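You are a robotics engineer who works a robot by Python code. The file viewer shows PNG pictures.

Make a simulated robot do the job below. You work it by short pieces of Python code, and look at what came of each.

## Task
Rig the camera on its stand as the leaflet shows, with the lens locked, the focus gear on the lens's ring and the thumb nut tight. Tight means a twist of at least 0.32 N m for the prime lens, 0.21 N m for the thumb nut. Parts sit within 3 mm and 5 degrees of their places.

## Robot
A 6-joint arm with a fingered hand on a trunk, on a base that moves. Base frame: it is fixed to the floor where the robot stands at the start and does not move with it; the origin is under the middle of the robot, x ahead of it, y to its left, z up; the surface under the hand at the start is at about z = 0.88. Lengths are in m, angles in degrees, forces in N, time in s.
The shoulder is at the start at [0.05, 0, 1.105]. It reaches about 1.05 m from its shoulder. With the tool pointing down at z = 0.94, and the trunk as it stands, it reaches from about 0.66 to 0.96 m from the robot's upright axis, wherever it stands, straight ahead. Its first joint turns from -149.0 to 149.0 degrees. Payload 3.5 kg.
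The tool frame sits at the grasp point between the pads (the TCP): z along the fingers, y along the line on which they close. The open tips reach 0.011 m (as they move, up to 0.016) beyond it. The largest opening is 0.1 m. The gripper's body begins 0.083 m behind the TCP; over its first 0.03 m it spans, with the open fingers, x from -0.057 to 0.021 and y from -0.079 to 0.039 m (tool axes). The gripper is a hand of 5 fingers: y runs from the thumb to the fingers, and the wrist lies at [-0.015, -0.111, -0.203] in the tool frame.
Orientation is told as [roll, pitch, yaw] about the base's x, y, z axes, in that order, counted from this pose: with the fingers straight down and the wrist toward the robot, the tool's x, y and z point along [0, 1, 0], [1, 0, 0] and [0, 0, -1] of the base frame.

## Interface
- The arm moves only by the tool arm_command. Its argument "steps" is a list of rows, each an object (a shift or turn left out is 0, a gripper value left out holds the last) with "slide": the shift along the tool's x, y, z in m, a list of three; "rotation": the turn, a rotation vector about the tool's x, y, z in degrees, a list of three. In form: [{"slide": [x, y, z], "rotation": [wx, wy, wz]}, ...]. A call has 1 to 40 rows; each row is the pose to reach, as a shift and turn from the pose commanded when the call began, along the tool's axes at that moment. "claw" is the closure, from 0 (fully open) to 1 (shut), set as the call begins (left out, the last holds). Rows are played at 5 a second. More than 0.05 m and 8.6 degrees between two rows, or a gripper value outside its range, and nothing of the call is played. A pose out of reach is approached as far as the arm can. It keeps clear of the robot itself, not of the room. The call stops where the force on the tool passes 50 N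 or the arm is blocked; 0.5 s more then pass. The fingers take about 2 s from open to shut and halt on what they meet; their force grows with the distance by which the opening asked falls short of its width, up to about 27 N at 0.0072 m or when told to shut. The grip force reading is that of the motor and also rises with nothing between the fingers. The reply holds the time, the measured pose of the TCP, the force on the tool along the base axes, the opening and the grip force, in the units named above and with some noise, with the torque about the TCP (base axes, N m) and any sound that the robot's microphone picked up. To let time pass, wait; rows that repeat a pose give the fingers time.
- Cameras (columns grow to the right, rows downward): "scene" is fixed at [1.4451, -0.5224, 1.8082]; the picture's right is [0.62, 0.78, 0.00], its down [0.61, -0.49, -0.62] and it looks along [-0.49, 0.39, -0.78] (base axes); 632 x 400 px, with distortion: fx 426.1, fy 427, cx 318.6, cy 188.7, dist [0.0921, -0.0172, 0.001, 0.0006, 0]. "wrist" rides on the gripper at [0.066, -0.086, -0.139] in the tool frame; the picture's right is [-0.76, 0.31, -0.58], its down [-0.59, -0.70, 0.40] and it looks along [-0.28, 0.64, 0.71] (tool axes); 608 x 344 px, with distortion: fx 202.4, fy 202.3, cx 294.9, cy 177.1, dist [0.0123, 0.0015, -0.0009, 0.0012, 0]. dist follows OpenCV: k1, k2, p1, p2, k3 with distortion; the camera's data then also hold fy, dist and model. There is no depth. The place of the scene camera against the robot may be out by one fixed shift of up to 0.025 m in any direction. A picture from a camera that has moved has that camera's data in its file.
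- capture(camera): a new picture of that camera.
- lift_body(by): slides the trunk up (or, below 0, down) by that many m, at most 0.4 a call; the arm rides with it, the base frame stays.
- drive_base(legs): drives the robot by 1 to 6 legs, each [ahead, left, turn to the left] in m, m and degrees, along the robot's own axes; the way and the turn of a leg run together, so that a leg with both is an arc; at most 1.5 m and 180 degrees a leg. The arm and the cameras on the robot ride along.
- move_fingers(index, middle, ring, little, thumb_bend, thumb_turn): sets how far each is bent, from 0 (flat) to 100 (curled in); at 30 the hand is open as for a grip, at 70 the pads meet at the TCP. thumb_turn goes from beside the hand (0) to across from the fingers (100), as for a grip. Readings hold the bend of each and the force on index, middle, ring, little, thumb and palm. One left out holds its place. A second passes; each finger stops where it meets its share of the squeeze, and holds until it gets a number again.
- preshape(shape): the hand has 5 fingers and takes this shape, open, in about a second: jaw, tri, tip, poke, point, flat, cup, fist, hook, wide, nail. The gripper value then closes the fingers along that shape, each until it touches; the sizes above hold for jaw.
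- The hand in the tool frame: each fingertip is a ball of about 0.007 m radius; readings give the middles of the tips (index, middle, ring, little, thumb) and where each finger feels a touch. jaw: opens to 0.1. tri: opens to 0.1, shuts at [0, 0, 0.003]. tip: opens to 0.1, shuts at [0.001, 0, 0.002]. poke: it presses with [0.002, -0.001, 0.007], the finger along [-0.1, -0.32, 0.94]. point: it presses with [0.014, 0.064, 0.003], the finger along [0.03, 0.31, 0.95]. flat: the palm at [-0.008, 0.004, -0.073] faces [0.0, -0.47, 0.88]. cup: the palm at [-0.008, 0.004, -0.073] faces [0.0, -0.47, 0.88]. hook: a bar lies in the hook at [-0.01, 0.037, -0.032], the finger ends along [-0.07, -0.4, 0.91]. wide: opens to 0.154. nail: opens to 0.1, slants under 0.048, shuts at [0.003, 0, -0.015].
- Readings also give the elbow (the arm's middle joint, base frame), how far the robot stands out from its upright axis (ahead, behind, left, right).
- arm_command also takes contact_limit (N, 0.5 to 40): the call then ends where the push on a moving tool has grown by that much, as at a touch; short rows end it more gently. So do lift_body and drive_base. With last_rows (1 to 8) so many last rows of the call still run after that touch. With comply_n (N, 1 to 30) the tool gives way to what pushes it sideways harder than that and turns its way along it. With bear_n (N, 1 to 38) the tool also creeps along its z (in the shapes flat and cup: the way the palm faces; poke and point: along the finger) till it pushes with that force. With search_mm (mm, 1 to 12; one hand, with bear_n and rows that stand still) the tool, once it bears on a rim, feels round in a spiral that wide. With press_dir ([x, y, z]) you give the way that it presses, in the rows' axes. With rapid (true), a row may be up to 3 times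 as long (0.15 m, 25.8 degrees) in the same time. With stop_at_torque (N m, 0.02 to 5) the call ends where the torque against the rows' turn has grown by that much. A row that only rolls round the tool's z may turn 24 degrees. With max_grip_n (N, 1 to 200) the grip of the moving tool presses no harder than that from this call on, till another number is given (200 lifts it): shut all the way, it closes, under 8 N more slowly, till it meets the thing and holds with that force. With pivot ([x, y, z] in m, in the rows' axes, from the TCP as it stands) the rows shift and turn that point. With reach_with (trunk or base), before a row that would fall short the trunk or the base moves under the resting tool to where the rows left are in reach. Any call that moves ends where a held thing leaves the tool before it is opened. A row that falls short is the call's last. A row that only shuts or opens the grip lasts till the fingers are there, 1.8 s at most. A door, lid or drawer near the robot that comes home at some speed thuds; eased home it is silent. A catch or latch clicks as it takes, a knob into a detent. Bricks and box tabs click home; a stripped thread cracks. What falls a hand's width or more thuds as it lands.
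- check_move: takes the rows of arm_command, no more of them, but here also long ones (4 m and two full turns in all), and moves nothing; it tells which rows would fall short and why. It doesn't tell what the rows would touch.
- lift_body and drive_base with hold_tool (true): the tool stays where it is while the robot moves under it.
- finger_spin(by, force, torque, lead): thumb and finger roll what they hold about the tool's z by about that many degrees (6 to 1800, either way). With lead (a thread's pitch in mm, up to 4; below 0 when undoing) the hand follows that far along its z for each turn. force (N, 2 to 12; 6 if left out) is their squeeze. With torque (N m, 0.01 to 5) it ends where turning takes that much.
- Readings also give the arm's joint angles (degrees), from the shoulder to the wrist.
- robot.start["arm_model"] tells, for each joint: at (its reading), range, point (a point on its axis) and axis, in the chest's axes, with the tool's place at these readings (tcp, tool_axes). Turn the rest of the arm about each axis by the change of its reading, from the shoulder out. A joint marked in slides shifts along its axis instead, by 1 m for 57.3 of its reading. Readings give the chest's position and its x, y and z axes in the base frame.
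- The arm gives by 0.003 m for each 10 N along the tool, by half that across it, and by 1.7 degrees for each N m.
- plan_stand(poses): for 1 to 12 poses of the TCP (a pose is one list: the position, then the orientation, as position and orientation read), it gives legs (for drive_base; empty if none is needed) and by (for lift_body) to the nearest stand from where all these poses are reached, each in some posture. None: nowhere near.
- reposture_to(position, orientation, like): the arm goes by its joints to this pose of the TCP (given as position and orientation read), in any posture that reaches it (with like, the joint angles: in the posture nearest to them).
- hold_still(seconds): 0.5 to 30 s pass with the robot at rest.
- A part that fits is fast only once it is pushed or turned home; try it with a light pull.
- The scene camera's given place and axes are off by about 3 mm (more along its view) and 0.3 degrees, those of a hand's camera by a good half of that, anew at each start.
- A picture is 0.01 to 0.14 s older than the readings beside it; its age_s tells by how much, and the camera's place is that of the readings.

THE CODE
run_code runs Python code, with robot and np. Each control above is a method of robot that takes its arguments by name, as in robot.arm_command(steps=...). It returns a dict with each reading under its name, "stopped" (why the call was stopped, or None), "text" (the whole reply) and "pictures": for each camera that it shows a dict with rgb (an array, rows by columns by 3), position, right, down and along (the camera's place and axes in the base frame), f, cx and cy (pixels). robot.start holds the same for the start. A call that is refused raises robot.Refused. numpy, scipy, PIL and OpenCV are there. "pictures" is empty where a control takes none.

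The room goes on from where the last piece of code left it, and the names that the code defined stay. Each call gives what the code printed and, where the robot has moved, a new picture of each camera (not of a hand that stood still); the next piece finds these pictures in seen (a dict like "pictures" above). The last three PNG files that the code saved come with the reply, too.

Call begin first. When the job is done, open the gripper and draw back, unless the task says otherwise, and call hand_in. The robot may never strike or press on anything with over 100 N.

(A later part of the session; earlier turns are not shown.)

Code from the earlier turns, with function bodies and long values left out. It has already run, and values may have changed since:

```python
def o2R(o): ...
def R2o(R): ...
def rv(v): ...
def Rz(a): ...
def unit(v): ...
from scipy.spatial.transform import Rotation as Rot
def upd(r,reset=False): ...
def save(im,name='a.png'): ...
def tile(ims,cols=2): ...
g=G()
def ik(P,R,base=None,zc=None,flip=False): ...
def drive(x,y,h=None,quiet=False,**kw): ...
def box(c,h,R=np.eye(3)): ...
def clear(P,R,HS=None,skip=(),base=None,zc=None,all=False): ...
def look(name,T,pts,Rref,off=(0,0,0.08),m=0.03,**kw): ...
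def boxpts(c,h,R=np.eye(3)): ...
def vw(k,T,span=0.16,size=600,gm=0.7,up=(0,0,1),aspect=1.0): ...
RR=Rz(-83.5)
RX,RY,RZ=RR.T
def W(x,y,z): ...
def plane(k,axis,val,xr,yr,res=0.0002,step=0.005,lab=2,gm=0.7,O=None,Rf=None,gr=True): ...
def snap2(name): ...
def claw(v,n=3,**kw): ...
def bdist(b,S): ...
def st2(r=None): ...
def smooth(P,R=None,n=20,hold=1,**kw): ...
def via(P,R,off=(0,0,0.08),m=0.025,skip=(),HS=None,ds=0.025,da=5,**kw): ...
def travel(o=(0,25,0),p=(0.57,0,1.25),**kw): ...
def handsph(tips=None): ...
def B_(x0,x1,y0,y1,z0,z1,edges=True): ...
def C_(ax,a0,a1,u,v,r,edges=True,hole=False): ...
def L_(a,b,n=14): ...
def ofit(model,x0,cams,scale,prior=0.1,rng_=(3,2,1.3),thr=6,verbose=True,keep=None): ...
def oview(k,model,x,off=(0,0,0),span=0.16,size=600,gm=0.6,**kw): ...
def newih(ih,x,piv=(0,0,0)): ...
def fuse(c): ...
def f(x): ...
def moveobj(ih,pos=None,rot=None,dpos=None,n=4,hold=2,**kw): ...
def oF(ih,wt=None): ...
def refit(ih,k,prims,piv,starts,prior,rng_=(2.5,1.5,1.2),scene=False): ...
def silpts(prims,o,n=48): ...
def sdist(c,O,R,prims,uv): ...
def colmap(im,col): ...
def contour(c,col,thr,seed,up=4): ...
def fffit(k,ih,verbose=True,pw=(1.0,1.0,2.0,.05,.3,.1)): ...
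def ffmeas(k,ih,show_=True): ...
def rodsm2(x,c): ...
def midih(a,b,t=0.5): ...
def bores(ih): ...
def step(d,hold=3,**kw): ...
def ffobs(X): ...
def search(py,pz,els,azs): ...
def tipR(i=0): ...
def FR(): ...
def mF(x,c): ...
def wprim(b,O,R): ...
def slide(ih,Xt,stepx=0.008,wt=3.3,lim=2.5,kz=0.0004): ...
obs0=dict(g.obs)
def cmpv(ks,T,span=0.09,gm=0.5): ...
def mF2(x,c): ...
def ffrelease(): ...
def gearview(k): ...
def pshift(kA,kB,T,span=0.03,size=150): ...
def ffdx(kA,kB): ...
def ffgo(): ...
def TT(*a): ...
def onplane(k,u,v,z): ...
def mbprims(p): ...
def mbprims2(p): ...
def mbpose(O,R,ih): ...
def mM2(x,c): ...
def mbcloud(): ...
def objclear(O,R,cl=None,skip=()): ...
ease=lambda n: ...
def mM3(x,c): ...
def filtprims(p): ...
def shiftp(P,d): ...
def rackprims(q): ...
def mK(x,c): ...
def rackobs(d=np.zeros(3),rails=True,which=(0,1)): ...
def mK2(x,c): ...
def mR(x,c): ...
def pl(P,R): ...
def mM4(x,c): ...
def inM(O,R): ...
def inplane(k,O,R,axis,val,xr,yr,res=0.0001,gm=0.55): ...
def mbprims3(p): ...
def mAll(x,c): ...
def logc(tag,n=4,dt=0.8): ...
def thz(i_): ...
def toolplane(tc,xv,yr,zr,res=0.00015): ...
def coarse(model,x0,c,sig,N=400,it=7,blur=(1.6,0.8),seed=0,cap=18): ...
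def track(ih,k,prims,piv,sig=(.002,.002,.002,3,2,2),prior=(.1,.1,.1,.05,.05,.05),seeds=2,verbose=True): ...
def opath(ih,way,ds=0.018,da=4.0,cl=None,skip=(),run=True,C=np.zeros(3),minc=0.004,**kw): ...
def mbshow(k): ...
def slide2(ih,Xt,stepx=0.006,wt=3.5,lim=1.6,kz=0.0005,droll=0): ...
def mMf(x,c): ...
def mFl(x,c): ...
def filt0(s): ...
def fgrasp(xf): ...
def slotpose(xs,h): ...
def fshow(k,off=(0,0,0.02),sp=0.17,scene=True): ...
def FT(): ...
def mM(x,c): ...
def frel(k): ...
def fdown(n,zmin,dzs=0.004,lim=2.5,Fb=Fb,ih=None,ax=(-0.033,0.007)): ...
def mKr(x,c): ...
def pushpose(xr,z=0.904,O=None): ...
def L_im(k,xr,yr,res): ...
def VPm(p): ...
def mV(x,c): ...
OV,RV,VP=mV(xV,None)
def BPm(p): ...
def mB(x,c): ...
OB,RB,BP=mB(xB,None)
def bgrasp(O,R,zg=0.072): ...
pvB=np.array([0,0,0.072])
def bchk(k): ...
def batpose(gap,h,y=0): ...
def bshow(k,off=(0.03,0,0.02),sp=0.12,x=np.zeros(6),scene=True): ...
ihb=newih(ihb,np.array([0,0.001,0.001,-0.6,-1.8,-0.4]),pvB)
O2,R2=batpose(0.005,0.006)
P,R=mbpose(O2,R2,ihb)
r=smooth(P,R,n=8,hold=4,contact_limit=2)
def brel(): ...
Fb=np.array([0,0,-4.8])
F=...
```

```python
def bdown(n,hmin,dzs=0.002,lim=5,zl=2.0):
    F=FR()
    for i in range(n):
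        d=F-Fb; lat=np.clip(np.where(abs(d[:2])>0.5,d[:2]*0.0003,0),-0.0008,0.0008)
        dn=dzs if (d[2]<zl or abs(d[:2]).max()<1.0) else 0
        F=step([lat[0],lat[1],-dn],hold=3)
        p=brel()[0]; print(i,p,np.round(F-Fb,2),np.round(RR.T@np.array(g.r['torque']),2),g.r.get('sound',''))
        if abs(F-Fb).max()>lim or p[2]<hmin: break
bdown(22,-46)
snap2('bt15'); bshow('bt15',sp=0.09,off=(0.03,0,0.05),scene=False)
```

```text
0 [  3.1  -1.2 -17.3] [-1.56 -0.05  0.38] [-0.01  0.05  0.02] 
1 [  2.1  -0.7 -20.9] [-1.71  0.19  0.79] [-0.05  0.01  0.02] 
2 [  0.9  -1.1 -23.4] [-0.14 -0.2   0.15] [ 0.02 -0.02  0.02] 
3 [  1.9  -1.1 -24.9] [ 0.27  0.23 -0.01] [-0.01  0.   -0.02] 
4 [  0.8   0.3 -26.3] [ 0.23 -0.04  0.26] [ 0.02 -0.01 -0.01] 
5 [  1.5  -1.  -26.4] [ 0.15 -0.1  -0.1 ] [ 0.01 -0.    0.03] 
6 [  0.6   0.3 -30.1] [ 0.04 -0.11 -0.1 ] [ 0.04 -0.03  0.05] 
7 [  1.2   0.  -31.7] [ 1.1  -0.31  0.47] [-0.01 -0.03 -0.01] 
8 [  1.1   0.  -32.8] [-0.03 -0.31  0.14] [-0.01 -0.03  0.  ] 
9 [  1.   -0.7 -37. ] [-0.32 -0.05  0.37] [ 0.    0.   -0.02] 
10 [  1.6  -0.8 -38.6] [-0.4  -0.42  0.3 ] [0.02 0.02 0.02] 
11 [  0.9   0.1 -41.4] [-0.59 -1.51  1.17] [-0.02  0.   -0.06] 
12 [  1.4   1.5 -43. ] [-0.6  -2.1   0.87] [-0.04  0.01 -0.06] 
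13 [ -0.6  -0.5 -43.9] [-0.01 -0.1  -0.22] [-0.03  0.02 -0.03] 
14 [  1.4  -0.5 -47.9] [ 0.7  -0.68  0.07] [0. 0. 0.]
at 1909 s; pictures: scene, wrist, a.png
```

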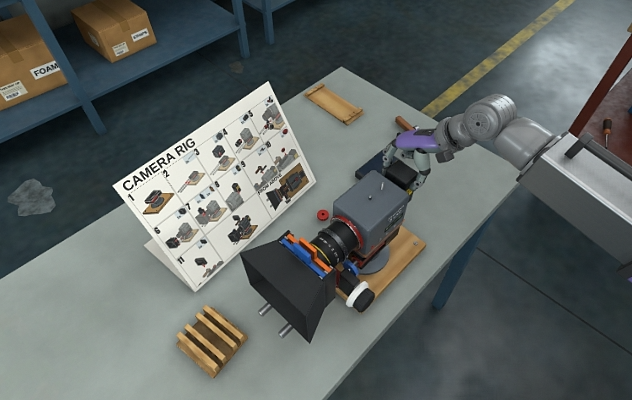

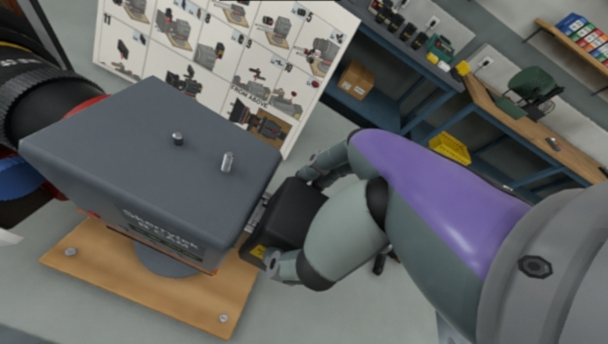

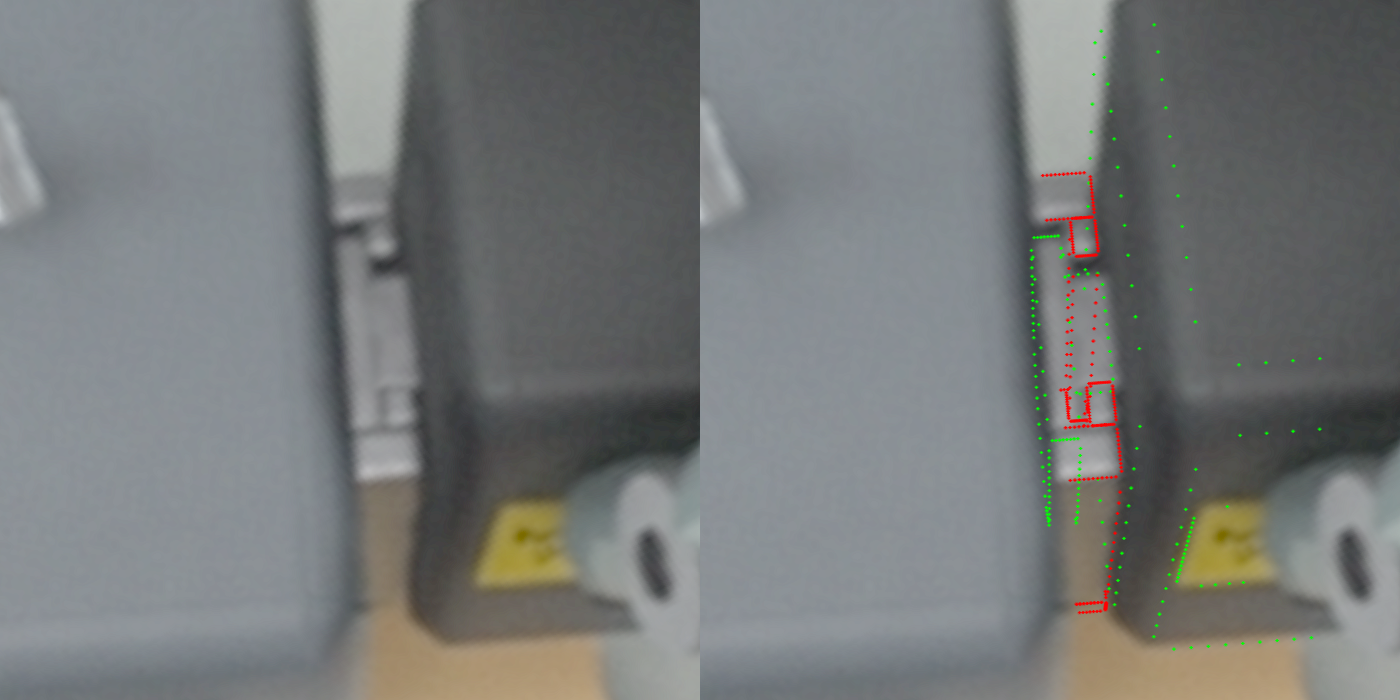

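```python
for i in range(16):
    d=FR()-Fb; lat=np.clip(np.where(abs(d[:2])>0.7,d[:2]*0.0003,0),-0.0008,0.0008)
    F=step([lat[0],lat[1],-0.001],hold=3); print(i,brel()[0],np.round(F-Fb,2),np.round(RR.T@np.array(g.r['torque']),2),[l for l in g.r['text'].split('\n') if 'sound' in l or 'click' in l])
    if F[2]>2.5: break
snap2('bt16'); bshow('bt16',sp=0.09,off=(0.03,0,0.05),scene=False)
```

```text
0 [  1.5  -0.9 -48.4] [ 0.17 -0.02  0.52] [0.02 0.01 0.  ] []
1 [  2.2  -1.9 -48.7] [ 0.08  0.3  -0.03] [ 0.04 -0.    0.01] []
2 [  2.3  -1.9 -49.1] [-0.19  1.32  0.86] [ 0.04 -0.03 -0.02] []
3 [  1.8   0.6 -52. ] [0.02 0.21 0.15] [-0.02  0.03  0.01] []
4 [  1.8   0.1 -52.5] [0.01 0.14 0.2 ] [0.01 0.01 0.01] []
5 [  1.8   0.1 -52.5] [-0.22 -0.11  0.16] [-0.02  0.    0.  ] []
6 [  1.6  -0.1 -52.3] [-0.32  0.17  0.2 ] [ 0.01  0.01 -0.05] []
7 [  1.7  -0.9 -55.3] [-1.11  0.99  1.92] [0.04 0.03 0.01] []
8 [  0.9  -0.  -54.2] [-0.86 -0.12  3.83] [ 0.01  0.01 -0.05] []
9 [  0.8  -0.1 -54.5] [-0.36  0.39  6.38] [0.03 0.02 0.02] []
10 [  0.8  -0.1 -54.4] [0.34 0.68 7.41] [-0.02 -0.07  0.02] []
at 1919 s; pictures: scene, wrist, a.png
```

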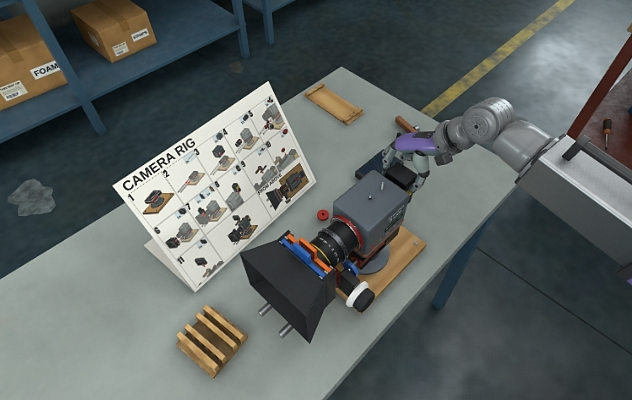

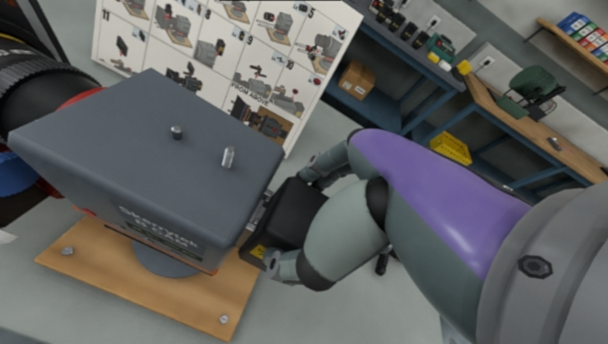

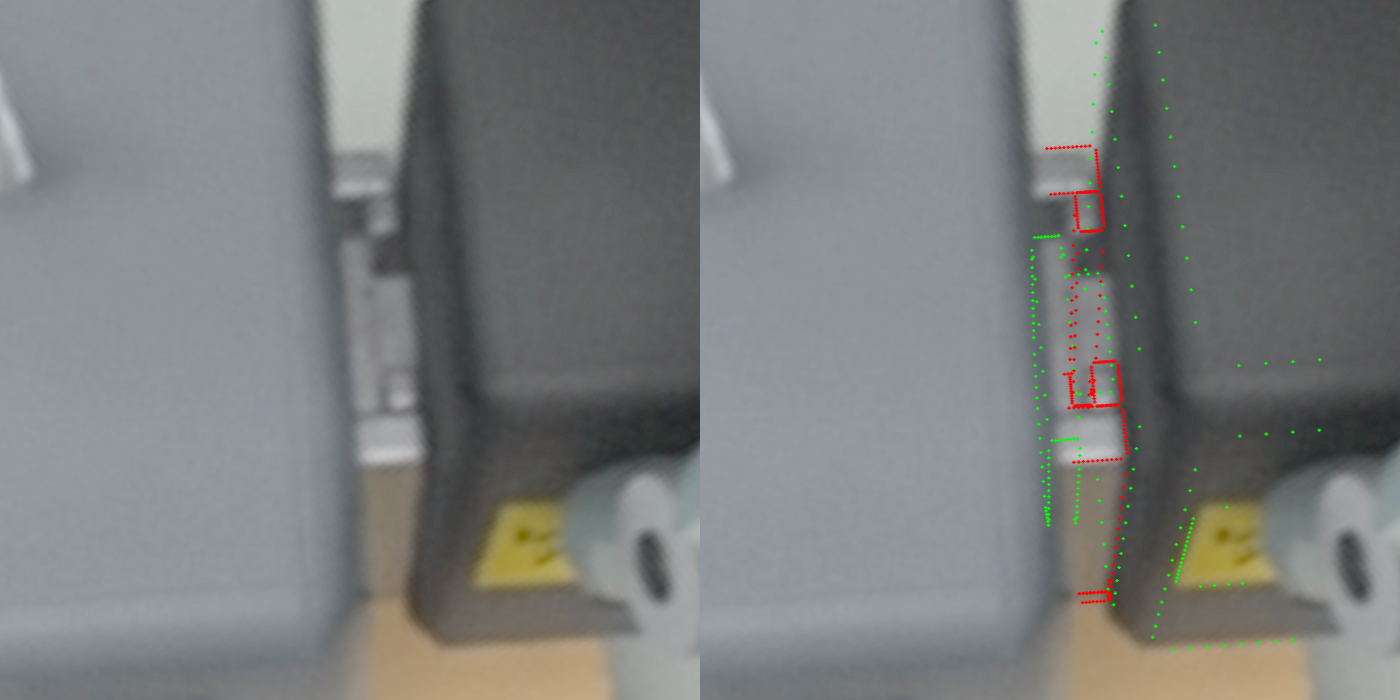

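```python
F=step([0,0,0.001],hold=3); print(F)
r=claw(0.2,5); st2()
r=smooth(g.cP+[0,0,0.07],g.cR,n=10,hold=2,contact_limit=3); print(r['stopped'])
OBf,RBf=batpose(0.0003,-0.0544)
obs0['batt']=wprim(B_(-0.0228,0.0313,-0.029,0.029,0,0.0954),OBf,RBf); g.obs['batt']=obs0['batt']
upd(robot.preshape(shape='jaw'))
T=OBf+[0,0,0.05]+RX*0.015; pts=boxpts(T,[0.04,0.03,0.05],RR)
Rref=Rz(-174)@o2R([0,15,0])
c=look('bt17',T,pts,Rref,vdir=RR@unit([0.1,-1,-0.35]),vtol=15,maxang=90,m=0.03,dmax=0.25)
def mBf(x,c): return OBf+RBf@x[:3],RBf@rv(x[3:6]),BP+[wprim(b,RBf.T@(OV-OBf),RBf.T@RV) for b in VP if not b['edges']]
x=ofit(mBf,np.zeros(6),[c],[0.001,0.0005,0.001,0.5,1,1])
save(tile([vw('bt17',T,0.15,700,0.55)['rgb'],oview('bt17',mBf,x,off=(0.015,0,0.05),span=0.15,size=700)]))
```

```text
[0.6905 0.495  2.94  ]
1923.9 [ 1.0854 -0.0254  1.0851] [0.31, 0.09, -0.16] [0.01, 0.02, -0.02] [0.1, 0.1, 0.1, 0.0, 0.0, 0.1] []
None
bt17 1.73 [1.0562 0.0472 1.0403] [27.0, -45.5, 168.3] [10.6, 78.2, 0.0, 4.8, -61.9, 16.0, 78.6]
fit [ 0.0021 -0.0029  0.0005 -2.8781 -1.6533  1.3354] n [113] med 0.31
at 1935 s; pictures: scene, wrist, a.png
```

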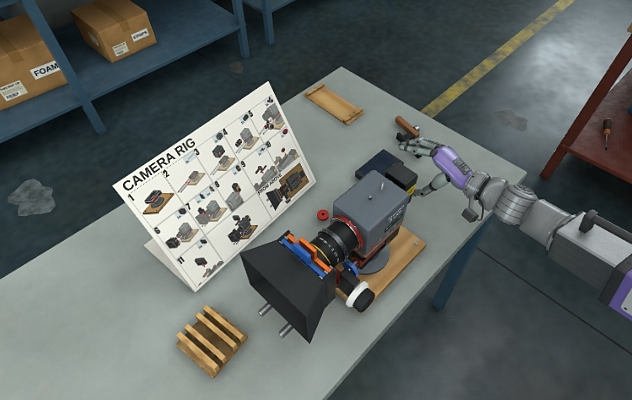

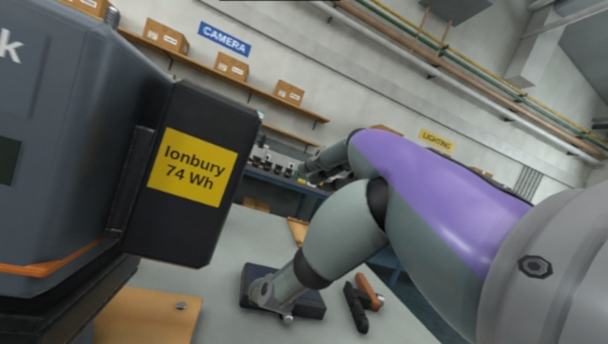

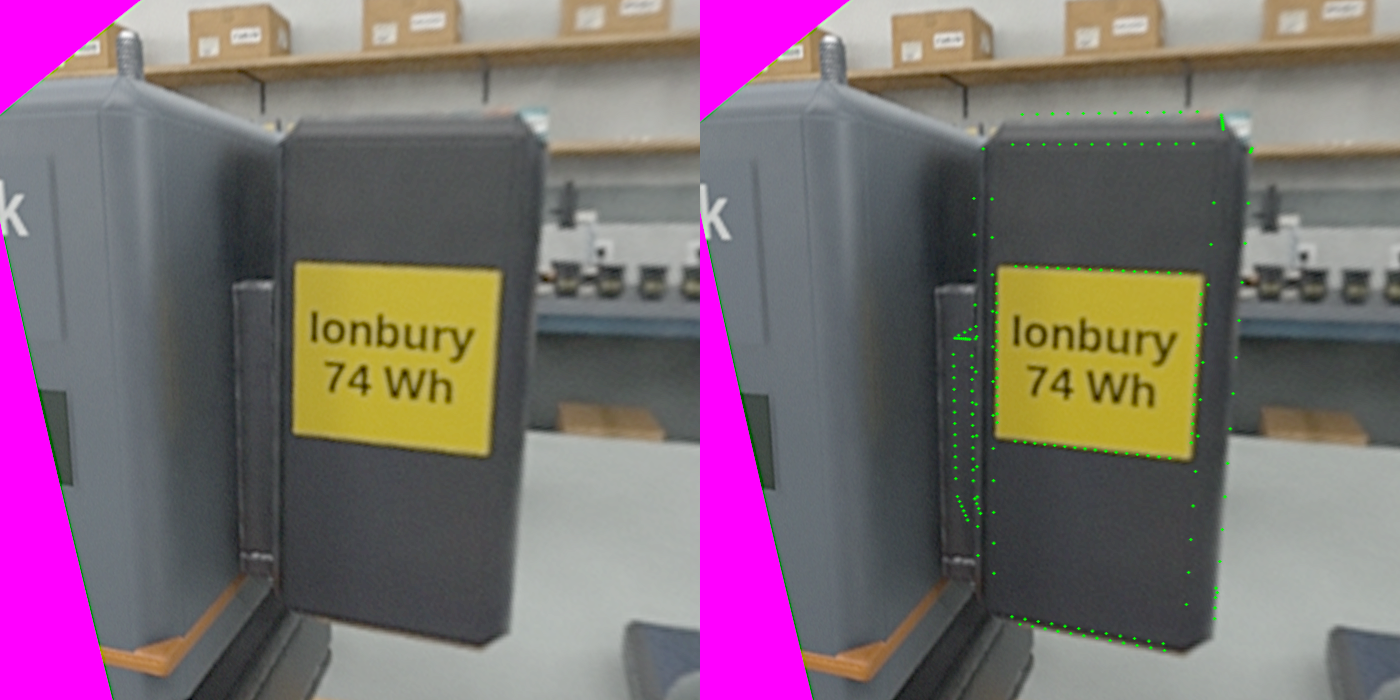

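```python
travel()
drive(1.68,0.33,-173.5,quiet=True)
print(g.obs['handle'],g.obs['mon'])
T=np.array([0.89,0.26,0.892]); pts=boxpts(T,[0.085,0.045,0.012])
Rref=Rz(-174)@o2R([0,10,0])
c=look('H1',T,pts,Rref,vdir=[0,0,-1],vtol=15,maxang=80,m=0.03,dmax=0.3)
save(plane('H1','z',0.895,(-0.12,0.12),(-0.08,0.08),res=0.0002,step=0.01,lab=2,gm=0.5,O=np.array([0.89,0.26,0]),Rf=np.eye(3)))
```

```text
{'c': array([0.89, 0.26, 0.89]), 'h': array([0.07 , 0.04 , 0.012]), 'R': array([[ 0.9936, -0.1132,  0.    ],
       [ 0.1132,  0.9936,  0.    ],
       [ 0.    ,  0.    ,  1.    ]])} {'c': array([0.94 , 0.075, 0.89 ]), 'h': array([0.045, 0.055, 0.012]), 'R': array([[ 0.9936, -0.1132,  0.    ],
       [ 0.1132,  0.9936,  0.    ],
       [ 0.    ,  0.    ,  1.    ]])}
H1 1.48 [0.9049 0.3565 0.9571] [-26.7, 23.6, 134.0] [3.6, 88.2, 0.0, 15.8, -25.9, -93.8, 34.8]
at 1949 s; pictures: scene, wrist, a.png
```

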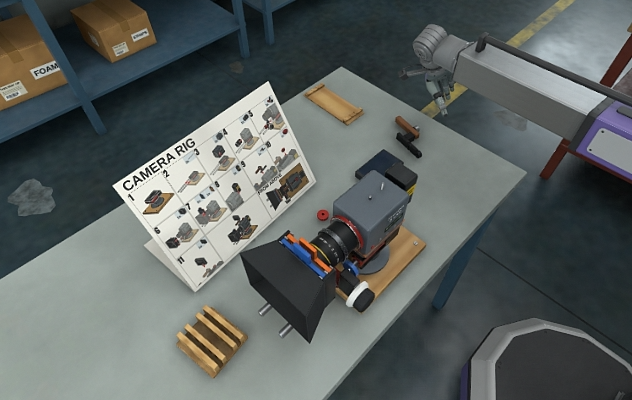

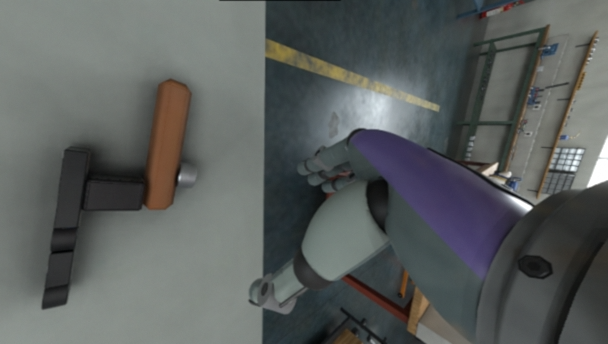

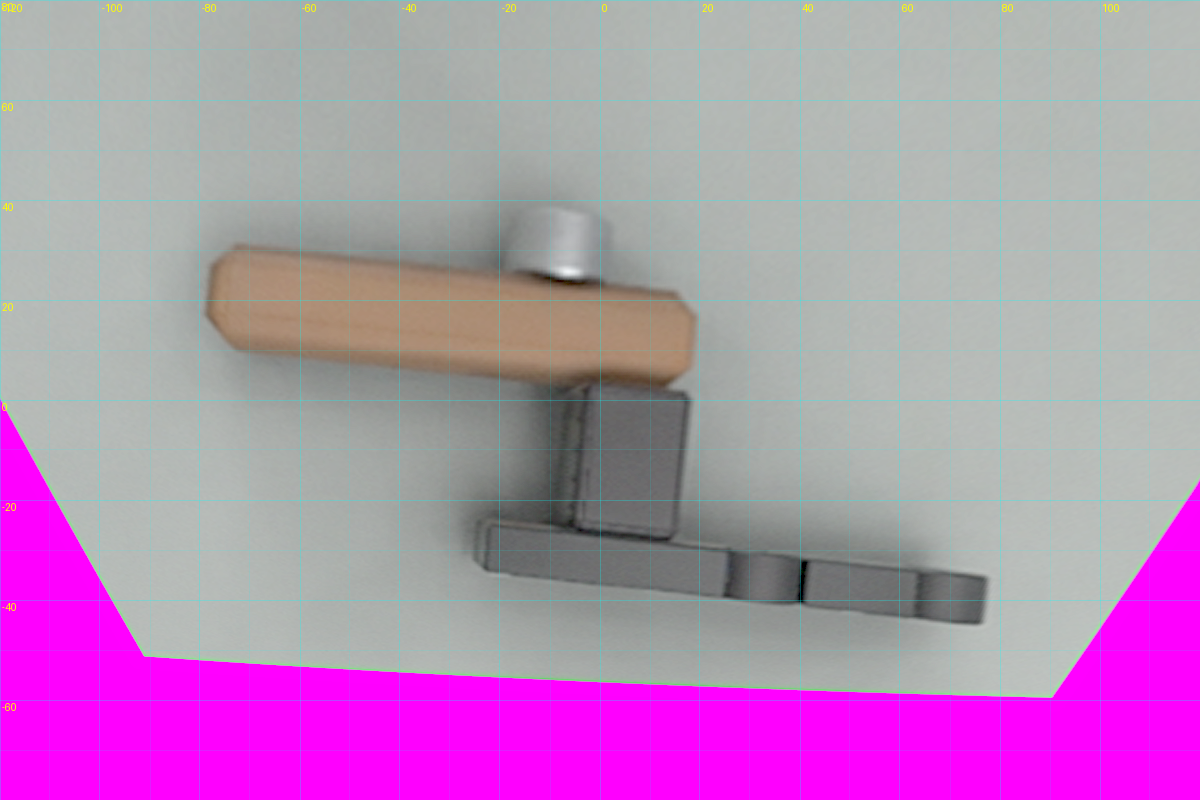

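```python
g.obs['handle']=box([0.89,0.258,0.892],[0.08,0.045,0.012])
T=np.array([0.918,0.22,0.892]); pts=boxpts(T,[0.055,0.012,0.012])
c=look('H2',T,pts,Rref,vdir=[0,1,-0.7],vtol=15,maxang=110,m=0.025,dmax=0.3)
T2=np.array([0.89,0.27,0.892]); pts=boxpts(T2,[0.08,0.035,0.012])
c=look('H3',T2,pts,Rref,vdir=[-0.2,-1,-0.7],vtol=15,maxang=110,m=0.025,dmax=0.3)
c=look('H4',T2,pts,Rref,vdir=[-1,-0.1,-0.9],vtol=15,maxang=110,m=0.025,dmax=0.3)
save(tile([vw(k,[0.895,0.255,0.892],0.19,700,0.45)['rgb'] for k in ('H1','H2','H3','H4') if k in g.snaps]))
```

```text
H2 2.58 [0.9212 0.3083 0.9571] [-68.4, 5.8, 141.9] [-10.1, 79.5, 0.0, 17.1, -65.8, -102.1, 24.8]
H3 1.51 [0.9362 0.4357 0.8392] [40.1, 45.7, 174.7] [26.8, 76.6, 0.0, 16.4, 29.6, -86.9, 7.8]
H4 1.45 [0.957  0.3738 0.9268] [-10.7, -8.0, 156.0] [4.0, 80.9, 0.0, 4.3, -37.0, -48.2, 40.8]
at 1968 s; pictures: scene, wrist, a.png
```

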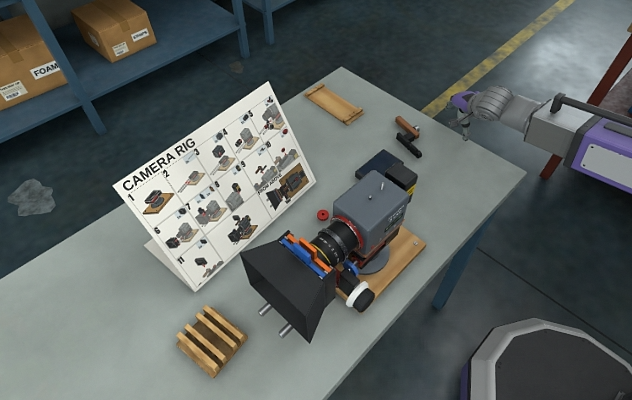

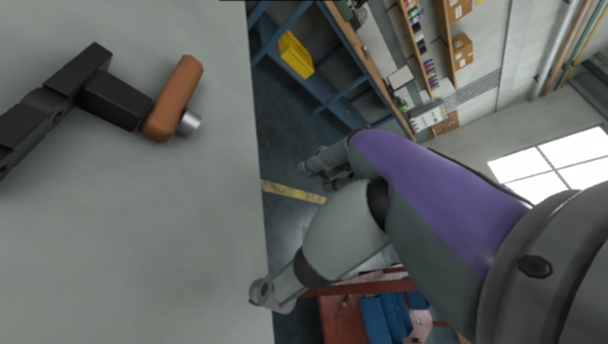

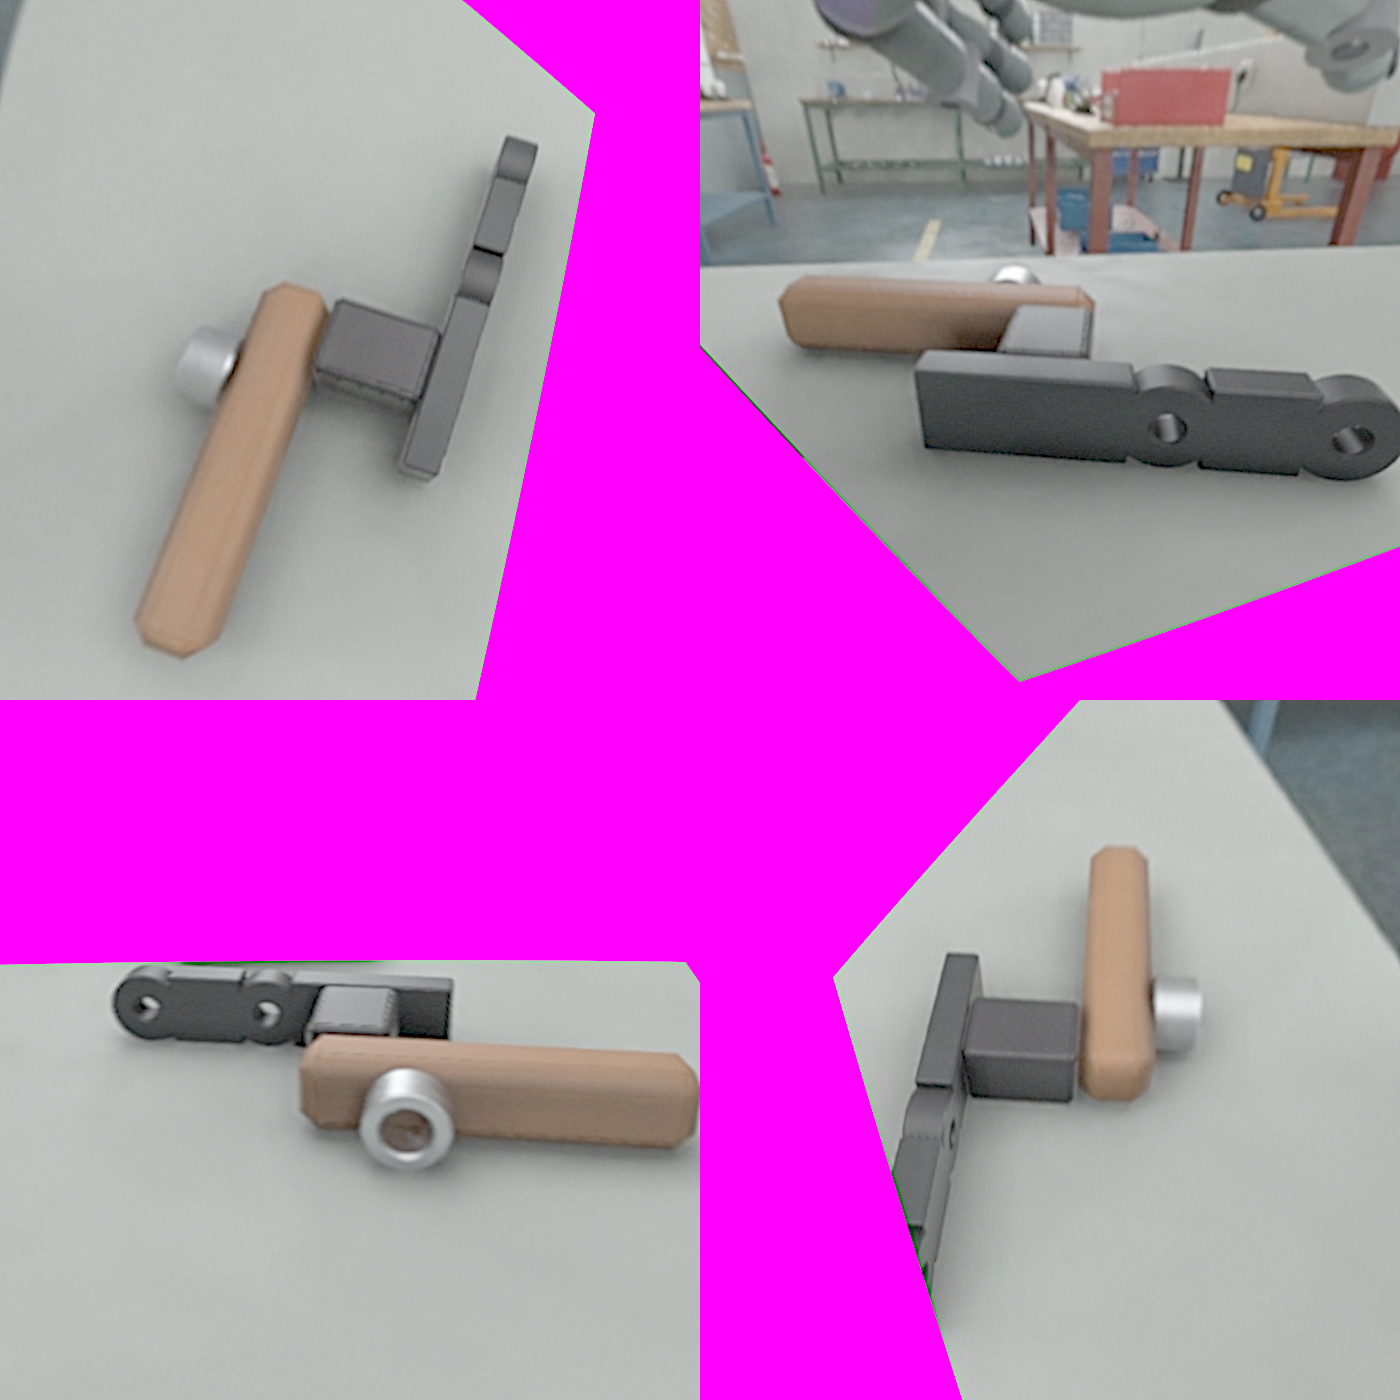

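```python
def HPm(p):
    tb,wb,xb,rb,xp,rh,p0,p1,wp,zg0,zg1,g0,g1,wg,ch,xs,zs,rs,rsh=p
    pr=[C_('z',0,tb,0,0,rb),C_('z',0,tb,0,0,rh,hole=True),C_('z',0,tb,xp,0,rb,edges=False),C_('z',0,tb,xp,0,rh,hole=True),
        B_(0.007,xp-0.007,-wb,wb,0,tb),B_(xp+0.007,xb,-wb,wb,0,tb),B_(p0,p1,-wp,wp,tb,zg0),
        C_('z',zg1,zs,xs,0,rs),C_('z',zg1+0.001,zs,xs,0,rsh,hole=True),
        B_(g0,g1,-wg+ch,wg-ch,zg0+ch,zg1-ch,False),B_(g0+ch,g1-ch,-wg,wg,zg0+ch,zg1-ch,False),B_(g0+ch,g1-ch,-wg+ch,wg-ch,zg0,zg1,False),B_(g0+ch/2,g1-ch/2,-wg+ch/2,wg-ch/2,zg0+ch/2,zg1-ch/2,False)]
    def rect(pts,n):
        for i in range(4): pr.append(L_(pts[i],pts[(i+1)%4],n[i%2]))
    for s in (1,-1): rect([(g0+ch,s*wg,zg0+ch),(g1-ch,s*wg,zg0+ch),(g1-ch,s*wg,zg1-ch),(g0+ch,s*wg,zg1-ch)],(20,4))
    for z in (zg0,zg1): rect([(g0+ch,-wg+ch,z),(g1-ch,-wg+ch,z),(g1-ch,wg-ch,z),(g0+ch,wg-ch,z)],(20,4))
    for x_ in (g0,g1): rect([(x_,-wg+ch,zg0+ch),(x_,wg-ch,zg0+ch),(x_,wg-ch,zg1-ch),(x_,-wg+ch,zg1-ch)],(4,4))
    return pr
RH0=np.array([[-1,0,0],[0,0,1],[0,1,0.]])
def mH(x,c): return np.array(x[:3]),Rz(x[5])@RH0@rv([x[3],0,x[4]]),HPm(x[6:])
x0=np.array([0.9575,0.2155,0.891,0,0,-6.2, 0.0095,0.0098,0.091,0.0102,0.037,0.0037,0.055,0.075,0.009,0.039,0.059,0.055,0.152,0.0105,0.005,0.0815,0.073,0.0098,0.0055])
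ks=('H1','H2','H3','H4')
xH=ofit(mH,x0,[g.snaps[k] for k in ks],[0.001]*3+[1,1,1]+[0.001]*19,rng_=(4,3,2,1.5,1.2),verbose=2)
save(tile([oview(k,mH,xH,off=(0.07,0,0.035),span=0.19,size=700,gm=0.45) for k in ks]))
```

```text
fit [ 0.9555  0.2167  0.8917  0.1916  0.2721 -6.1123  0.0093  0.0103  0.0899  0.0108  0.0365  0.0036  0.0537  0.0738  0.0097  0.0395  0.0593  0.0534  0.149
  0.0099  0.0034  0.0807  0.0717  0.0096  0.0056] n [406, 348, 370, 373] med 0.28
  sd [0.0001 0.     0.0001 0.1075 0.0588 0.0407 0.0001 0.     0.0001 0.0001 0.0001 0.0001 0.0001 0.0001 0.0001 0.0001 0.0001 0.0002 0.0003 0.0001 0.0001 0.0002
 0.0002 0.0001 0.0001]
at 1968 s; pictures: a.png
```

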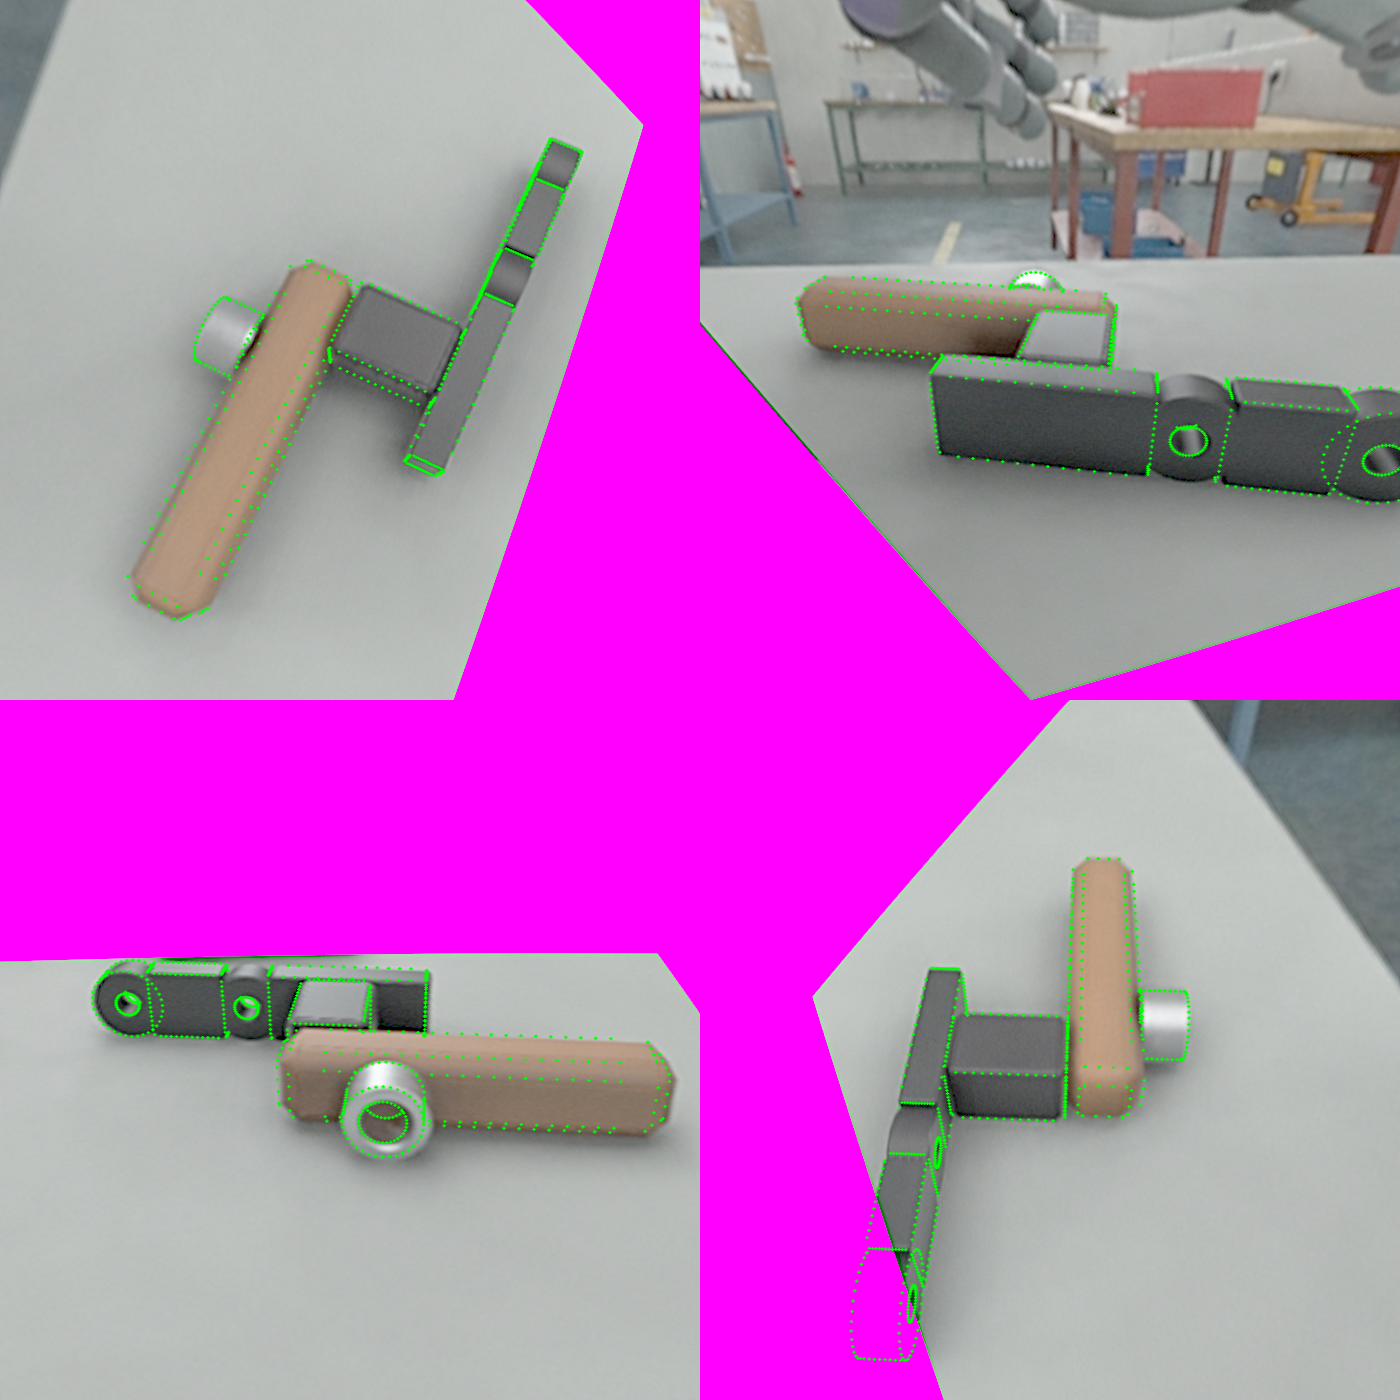

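```python
OH,RH,HP=mH(xH,None)
def SPm(p):
    xs,ys,xp,yp,rs,rp,hs,hp=p
    return [C_('z',0,hs,xs,ys,rs),C_('z',0,hp,xp,yp,rp),B_(-0.065,0.065,-0.05,0.05,-0.08,-0.0002,False)]
def mS(x,c): return W(0,0,x[0]),RR,SPm(x[1:])
ks=('bt11','bt12','bt14','bt16','v1','v0','bt17','fo14','fa5')
xS=ofit(mS,np.array([1.1065,-0.0325,0,0.0045,0,0.003,0.003,0.0195,0.0075]),[g.snaps[k] for k in ks],[0.001]*5+[0.0003]*2+[0.001]*2,rng_=(3,2,1.5),verbose=2)
save(tile([oview(k,mS,xS,off=(-0.015,0,0.008),span=0.07,size=460,gm=0.6) for k in ks],3))
```

```text
fit [ 1.1085 -0.0317 -0.0001  0.0053 -0.0003  0.0029  0.0027  0.0177  0.0071] n [133, 134, 139, 141, 114, 92, 12, 120, 99] med 0.38
  sd [0.0001 0.0001 0.0001 0.0001 0.0001 0.     0.     0.0001 0.0002]
at 1968 s; pictures: a.png
```

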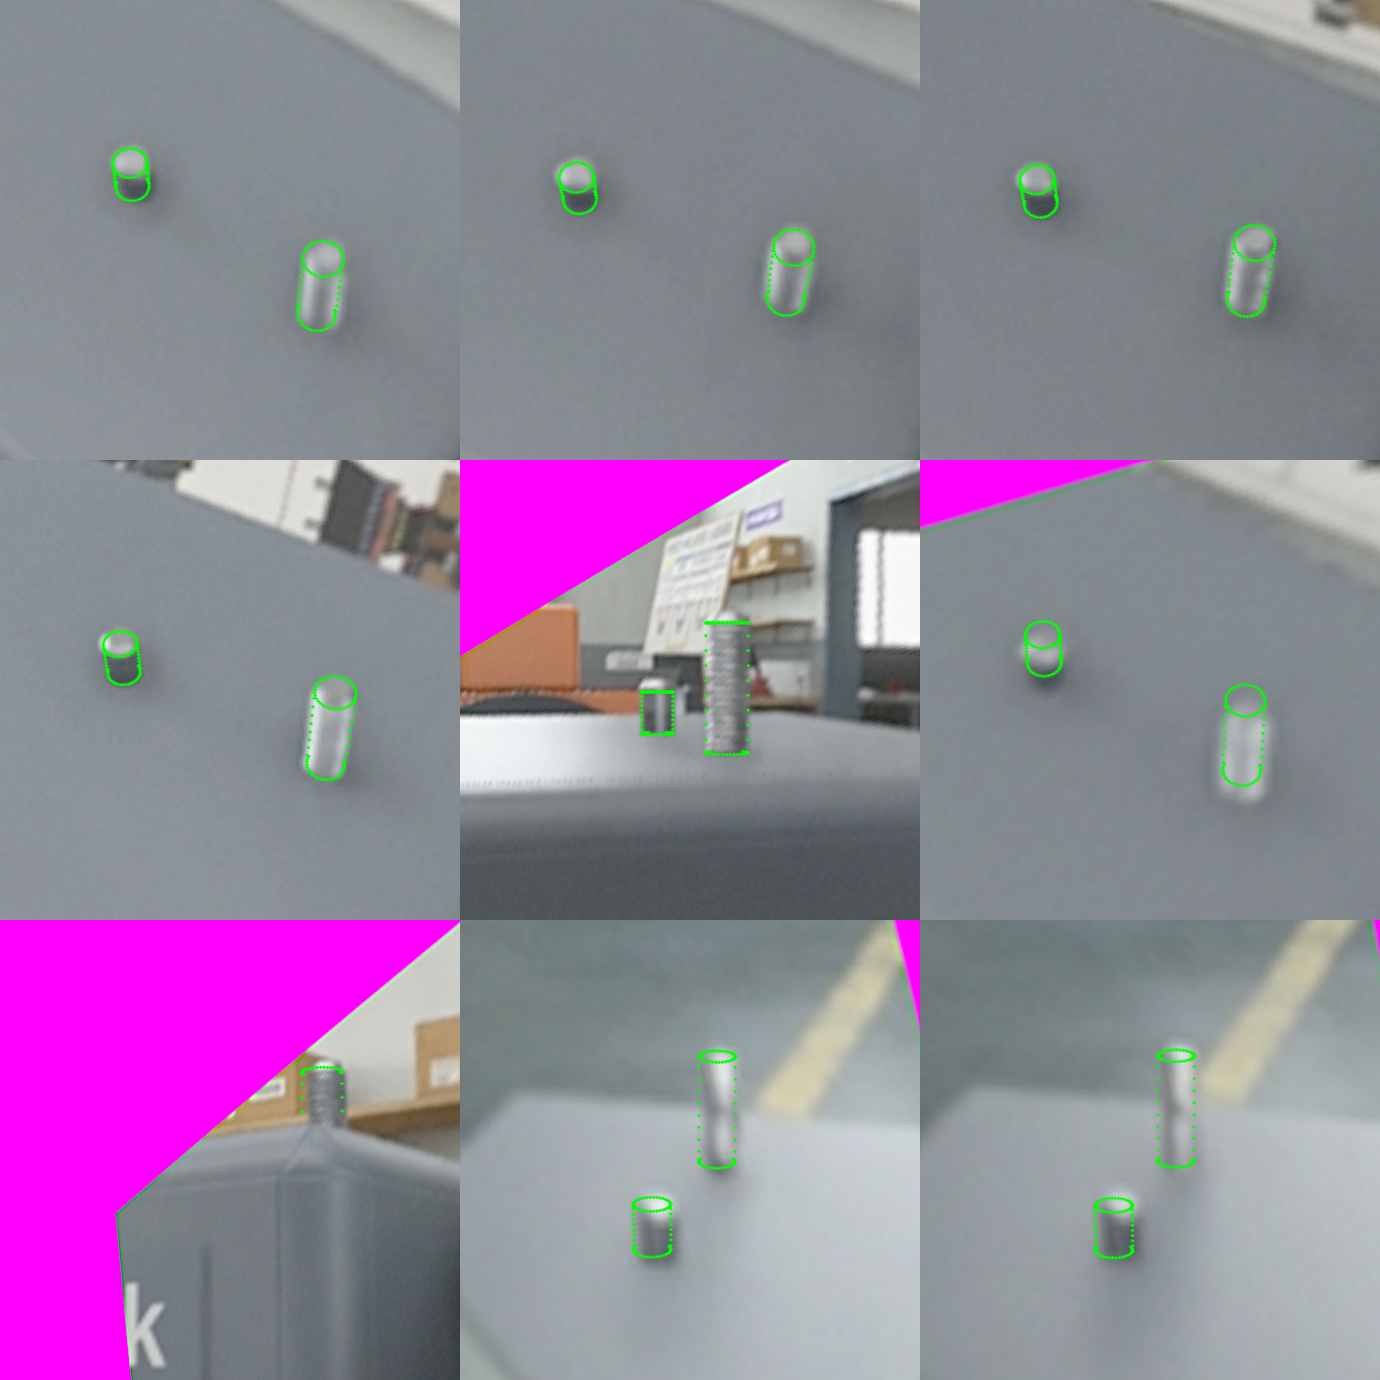

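```python
OS=W(-0.0318,-0.0001,1.1075); RS=RR@Rz(-0.3)
def Rth_(th):
    c,s=np.cos(np.radians(th)),np.sin(np.radians(th)); return np.array([[0,s,-c],[1,0,0],[0,-c,-s]]).T
pvH=np.array([0.0638,0.0,0.023])
def hgrasp(O,R,th=25): Rg=R@Rth_(th); return O+R@(pvH+[0,0.001,0])-Rg@[0,-0.002,0.0035],Rg
Pg,Rg=hgrasp(OH,RH); Pf,Rf=hgrasp(OS,RS)
print(Pg,R2o(Rg),ik(Pg,Rg)); print(Pf,R2o(Rf))
for b in [(1.68,0.33,-173.5),(1.70,0.2,-173.5),(1.75,0.1,-173.5),(1.85,0.0,-173.5),(1.8,0.25,-173.5),(1.75,0.3,-173.5)]:
    print(b,ik(Pg,Rg,b,1.2),ik(Pf,Rf,b,1.2),ik(Pf,Rf,b,1.2,True))
HPs=[b for b in HP if 'line' not in b and not b.get('hole')]
g.obs.pop('handle',None); obs0.pop('handle',None)
r=via(Pg+[0,0,0.07],Rg,m=0.02)
upd(robot.preshape(shape='tip')); r=claw(0.65,5); print(r['gripper_width'],r['fingertips'])
HS=handsph(); S=np.c_[(Pg+HS[:,:3]@Rg.T-OH)@RH,HS[:,3]]
print([(i,round(float(bdist(b,S).min()),4),S[bdist(b,S).argmin()].round(3).tolist()) for i,b in enumerate(HPs)])
print(clear(Pg,Rg,all=True),clear(Pf,Rf,all=True,base=(1.8,0.1,-173.5)))
snap2('H5')
def mH2(x,c): return np.array(x[:3]),Rz(x[5])@RH0@rv([x[3],0,x[4]]),HP
x=ofit(mH2,xH[:6],[g.snaps['H5']],[0.001,0.001,0.0001,0.1,0.1,1]); print(x-xH[:6])
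save(oview('H5',mH2,x,off=(0.07,0,0.035),span=0.19,size=700,gm=0.45))
```

```text
[0.8927 0.2481 0.8961] [ 25.1916  -0.2721 173.8872] (array([  7.9,  78.3,   0. ,   8.2,  26.4, -40.1,  -1.1]), True)
[ 1.1053 -0.1518  1.132 ] [-65.    0.  -83.8]
(1.68, 0.33, -173.5) (array([  7.5,  78.4,   0. ,   8.6,  26.3, -40. ,  -0.9]), True) (array([-37.3,  93.6,   0. ,   1.3,   5.2, -23.4, -79.8]), True) (array([ -37.3,   93.6,    0. ,    1.3, -174.8,   23.4,  100.2]), False)
(1.7, 0.2, -173.5) (array([ 19. ,  79. ,   0. ,  10.6,  34.1, -46.2, -14.6]), True) (array([ -23.1,   94.1,    0. ,   -2.3,   33.5,  -28.7, -110.2]), False) (array([ -23.1,   94.1,    0. ,   -2.3, -146.5,   28.7,   69.8]), False)
(1.75, 0.1, -173.5) (array([ 25.8,  80.1,   0. ,  14.8,  37.1, -51.1, -21.1]), True) (array([  -8.6,   94. ,    0. ,   -1.8,   50.9,  -38.5, -129.6]), False) (array([  -8.6,   94. ,    0. ,   -1.8, -129.1,   38.5,   50.4]), False)
(1.85, 0.0, -173.5) (array([ 29.9,  81.6,   0. ,  22.2,  38.2, -54.7, -24. ]), False) (array([   4.7,   93.4,    0. ,    3. ,   60.2,  -49.2, -141.2]), True) (array([   4.7,   93.4,    0. ,    3. , -119.8,   49.2,   38.8]), True)
(1.8, 0.25, -173.5) (array([ 13.6,  80.3,   0. ,  15.7,  29.9, -44.5,  -7.3]), True) (array([ -22.5,   93.3,    0. ,    4.1,   35.4,  -28.4, -112.2]), True) (array([ -22.5,   93.3,    0. ,    4.1, -144.6,   28.4,   67.8]), True)
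(1.75, 0.3, -173.5) (array([  9.9,  79.5,   0. ,  12.6,  27.6, -42.1,  -3.3]), True) (array([-29.8,  93.4,   0. ,   3.2,  22.1, -25. , -97.8]), True) (array([ -29.8,   93.4,    0. ,    3.2, -157.9,   25. ,   82.2]), True)
0.0339 [[-0.0003, 0.0239, 0.0035], [-0.0086, -0.0121, -0.0322], [-0.024, -0.0162, -0.041], [-0.0344, -0.0156, -0.0489], [-0.0008, -0.0258, 0.0038]]
[(0, 0.0231, [0.038, 0.006, 0.026, 0.009]), (1, 0.0053, [0.04, 0.0, 0.024, 0.009]), (2, 0.0088, [0.04, 0.0, 0.024, 0.009]), (3, 0.0058, [0.04, 0.0, 0.024, 0.009]), (4, 0.0047, [0.04, 0.0, 0.024, 0.009]), (5, -0.0046, [0.079, 0.013, 0.074, 0.009]), (6, 0.0017, [0.066, 0.017, 0.059, 0.009]), (7, -0.0014, [0.066, 0.017, 0.059, 0.009]), (8, 0.0013, [0.066, 0.017, 0.059, 0.009]), (9, -0.0003, [0.066, 0.017, 0.059, 0.009])]
{'table': 0.003, 'mon': 0.107, 'rods': 0.123, 'batt': 0.23} {'stud': -0.004, 'cam': 0.016, 'lens': 0.034, 'batt': 0.059}
fit [ 0.9565  0.216   0.8952  1.6514 -1.5057 -5.7268] n [287] med 0.18
[ 0.001  -0.0008  0.0035  1.4598 -1.7778  0.3855]
at 1975 s; pictures: scene, wrist, a.png
```

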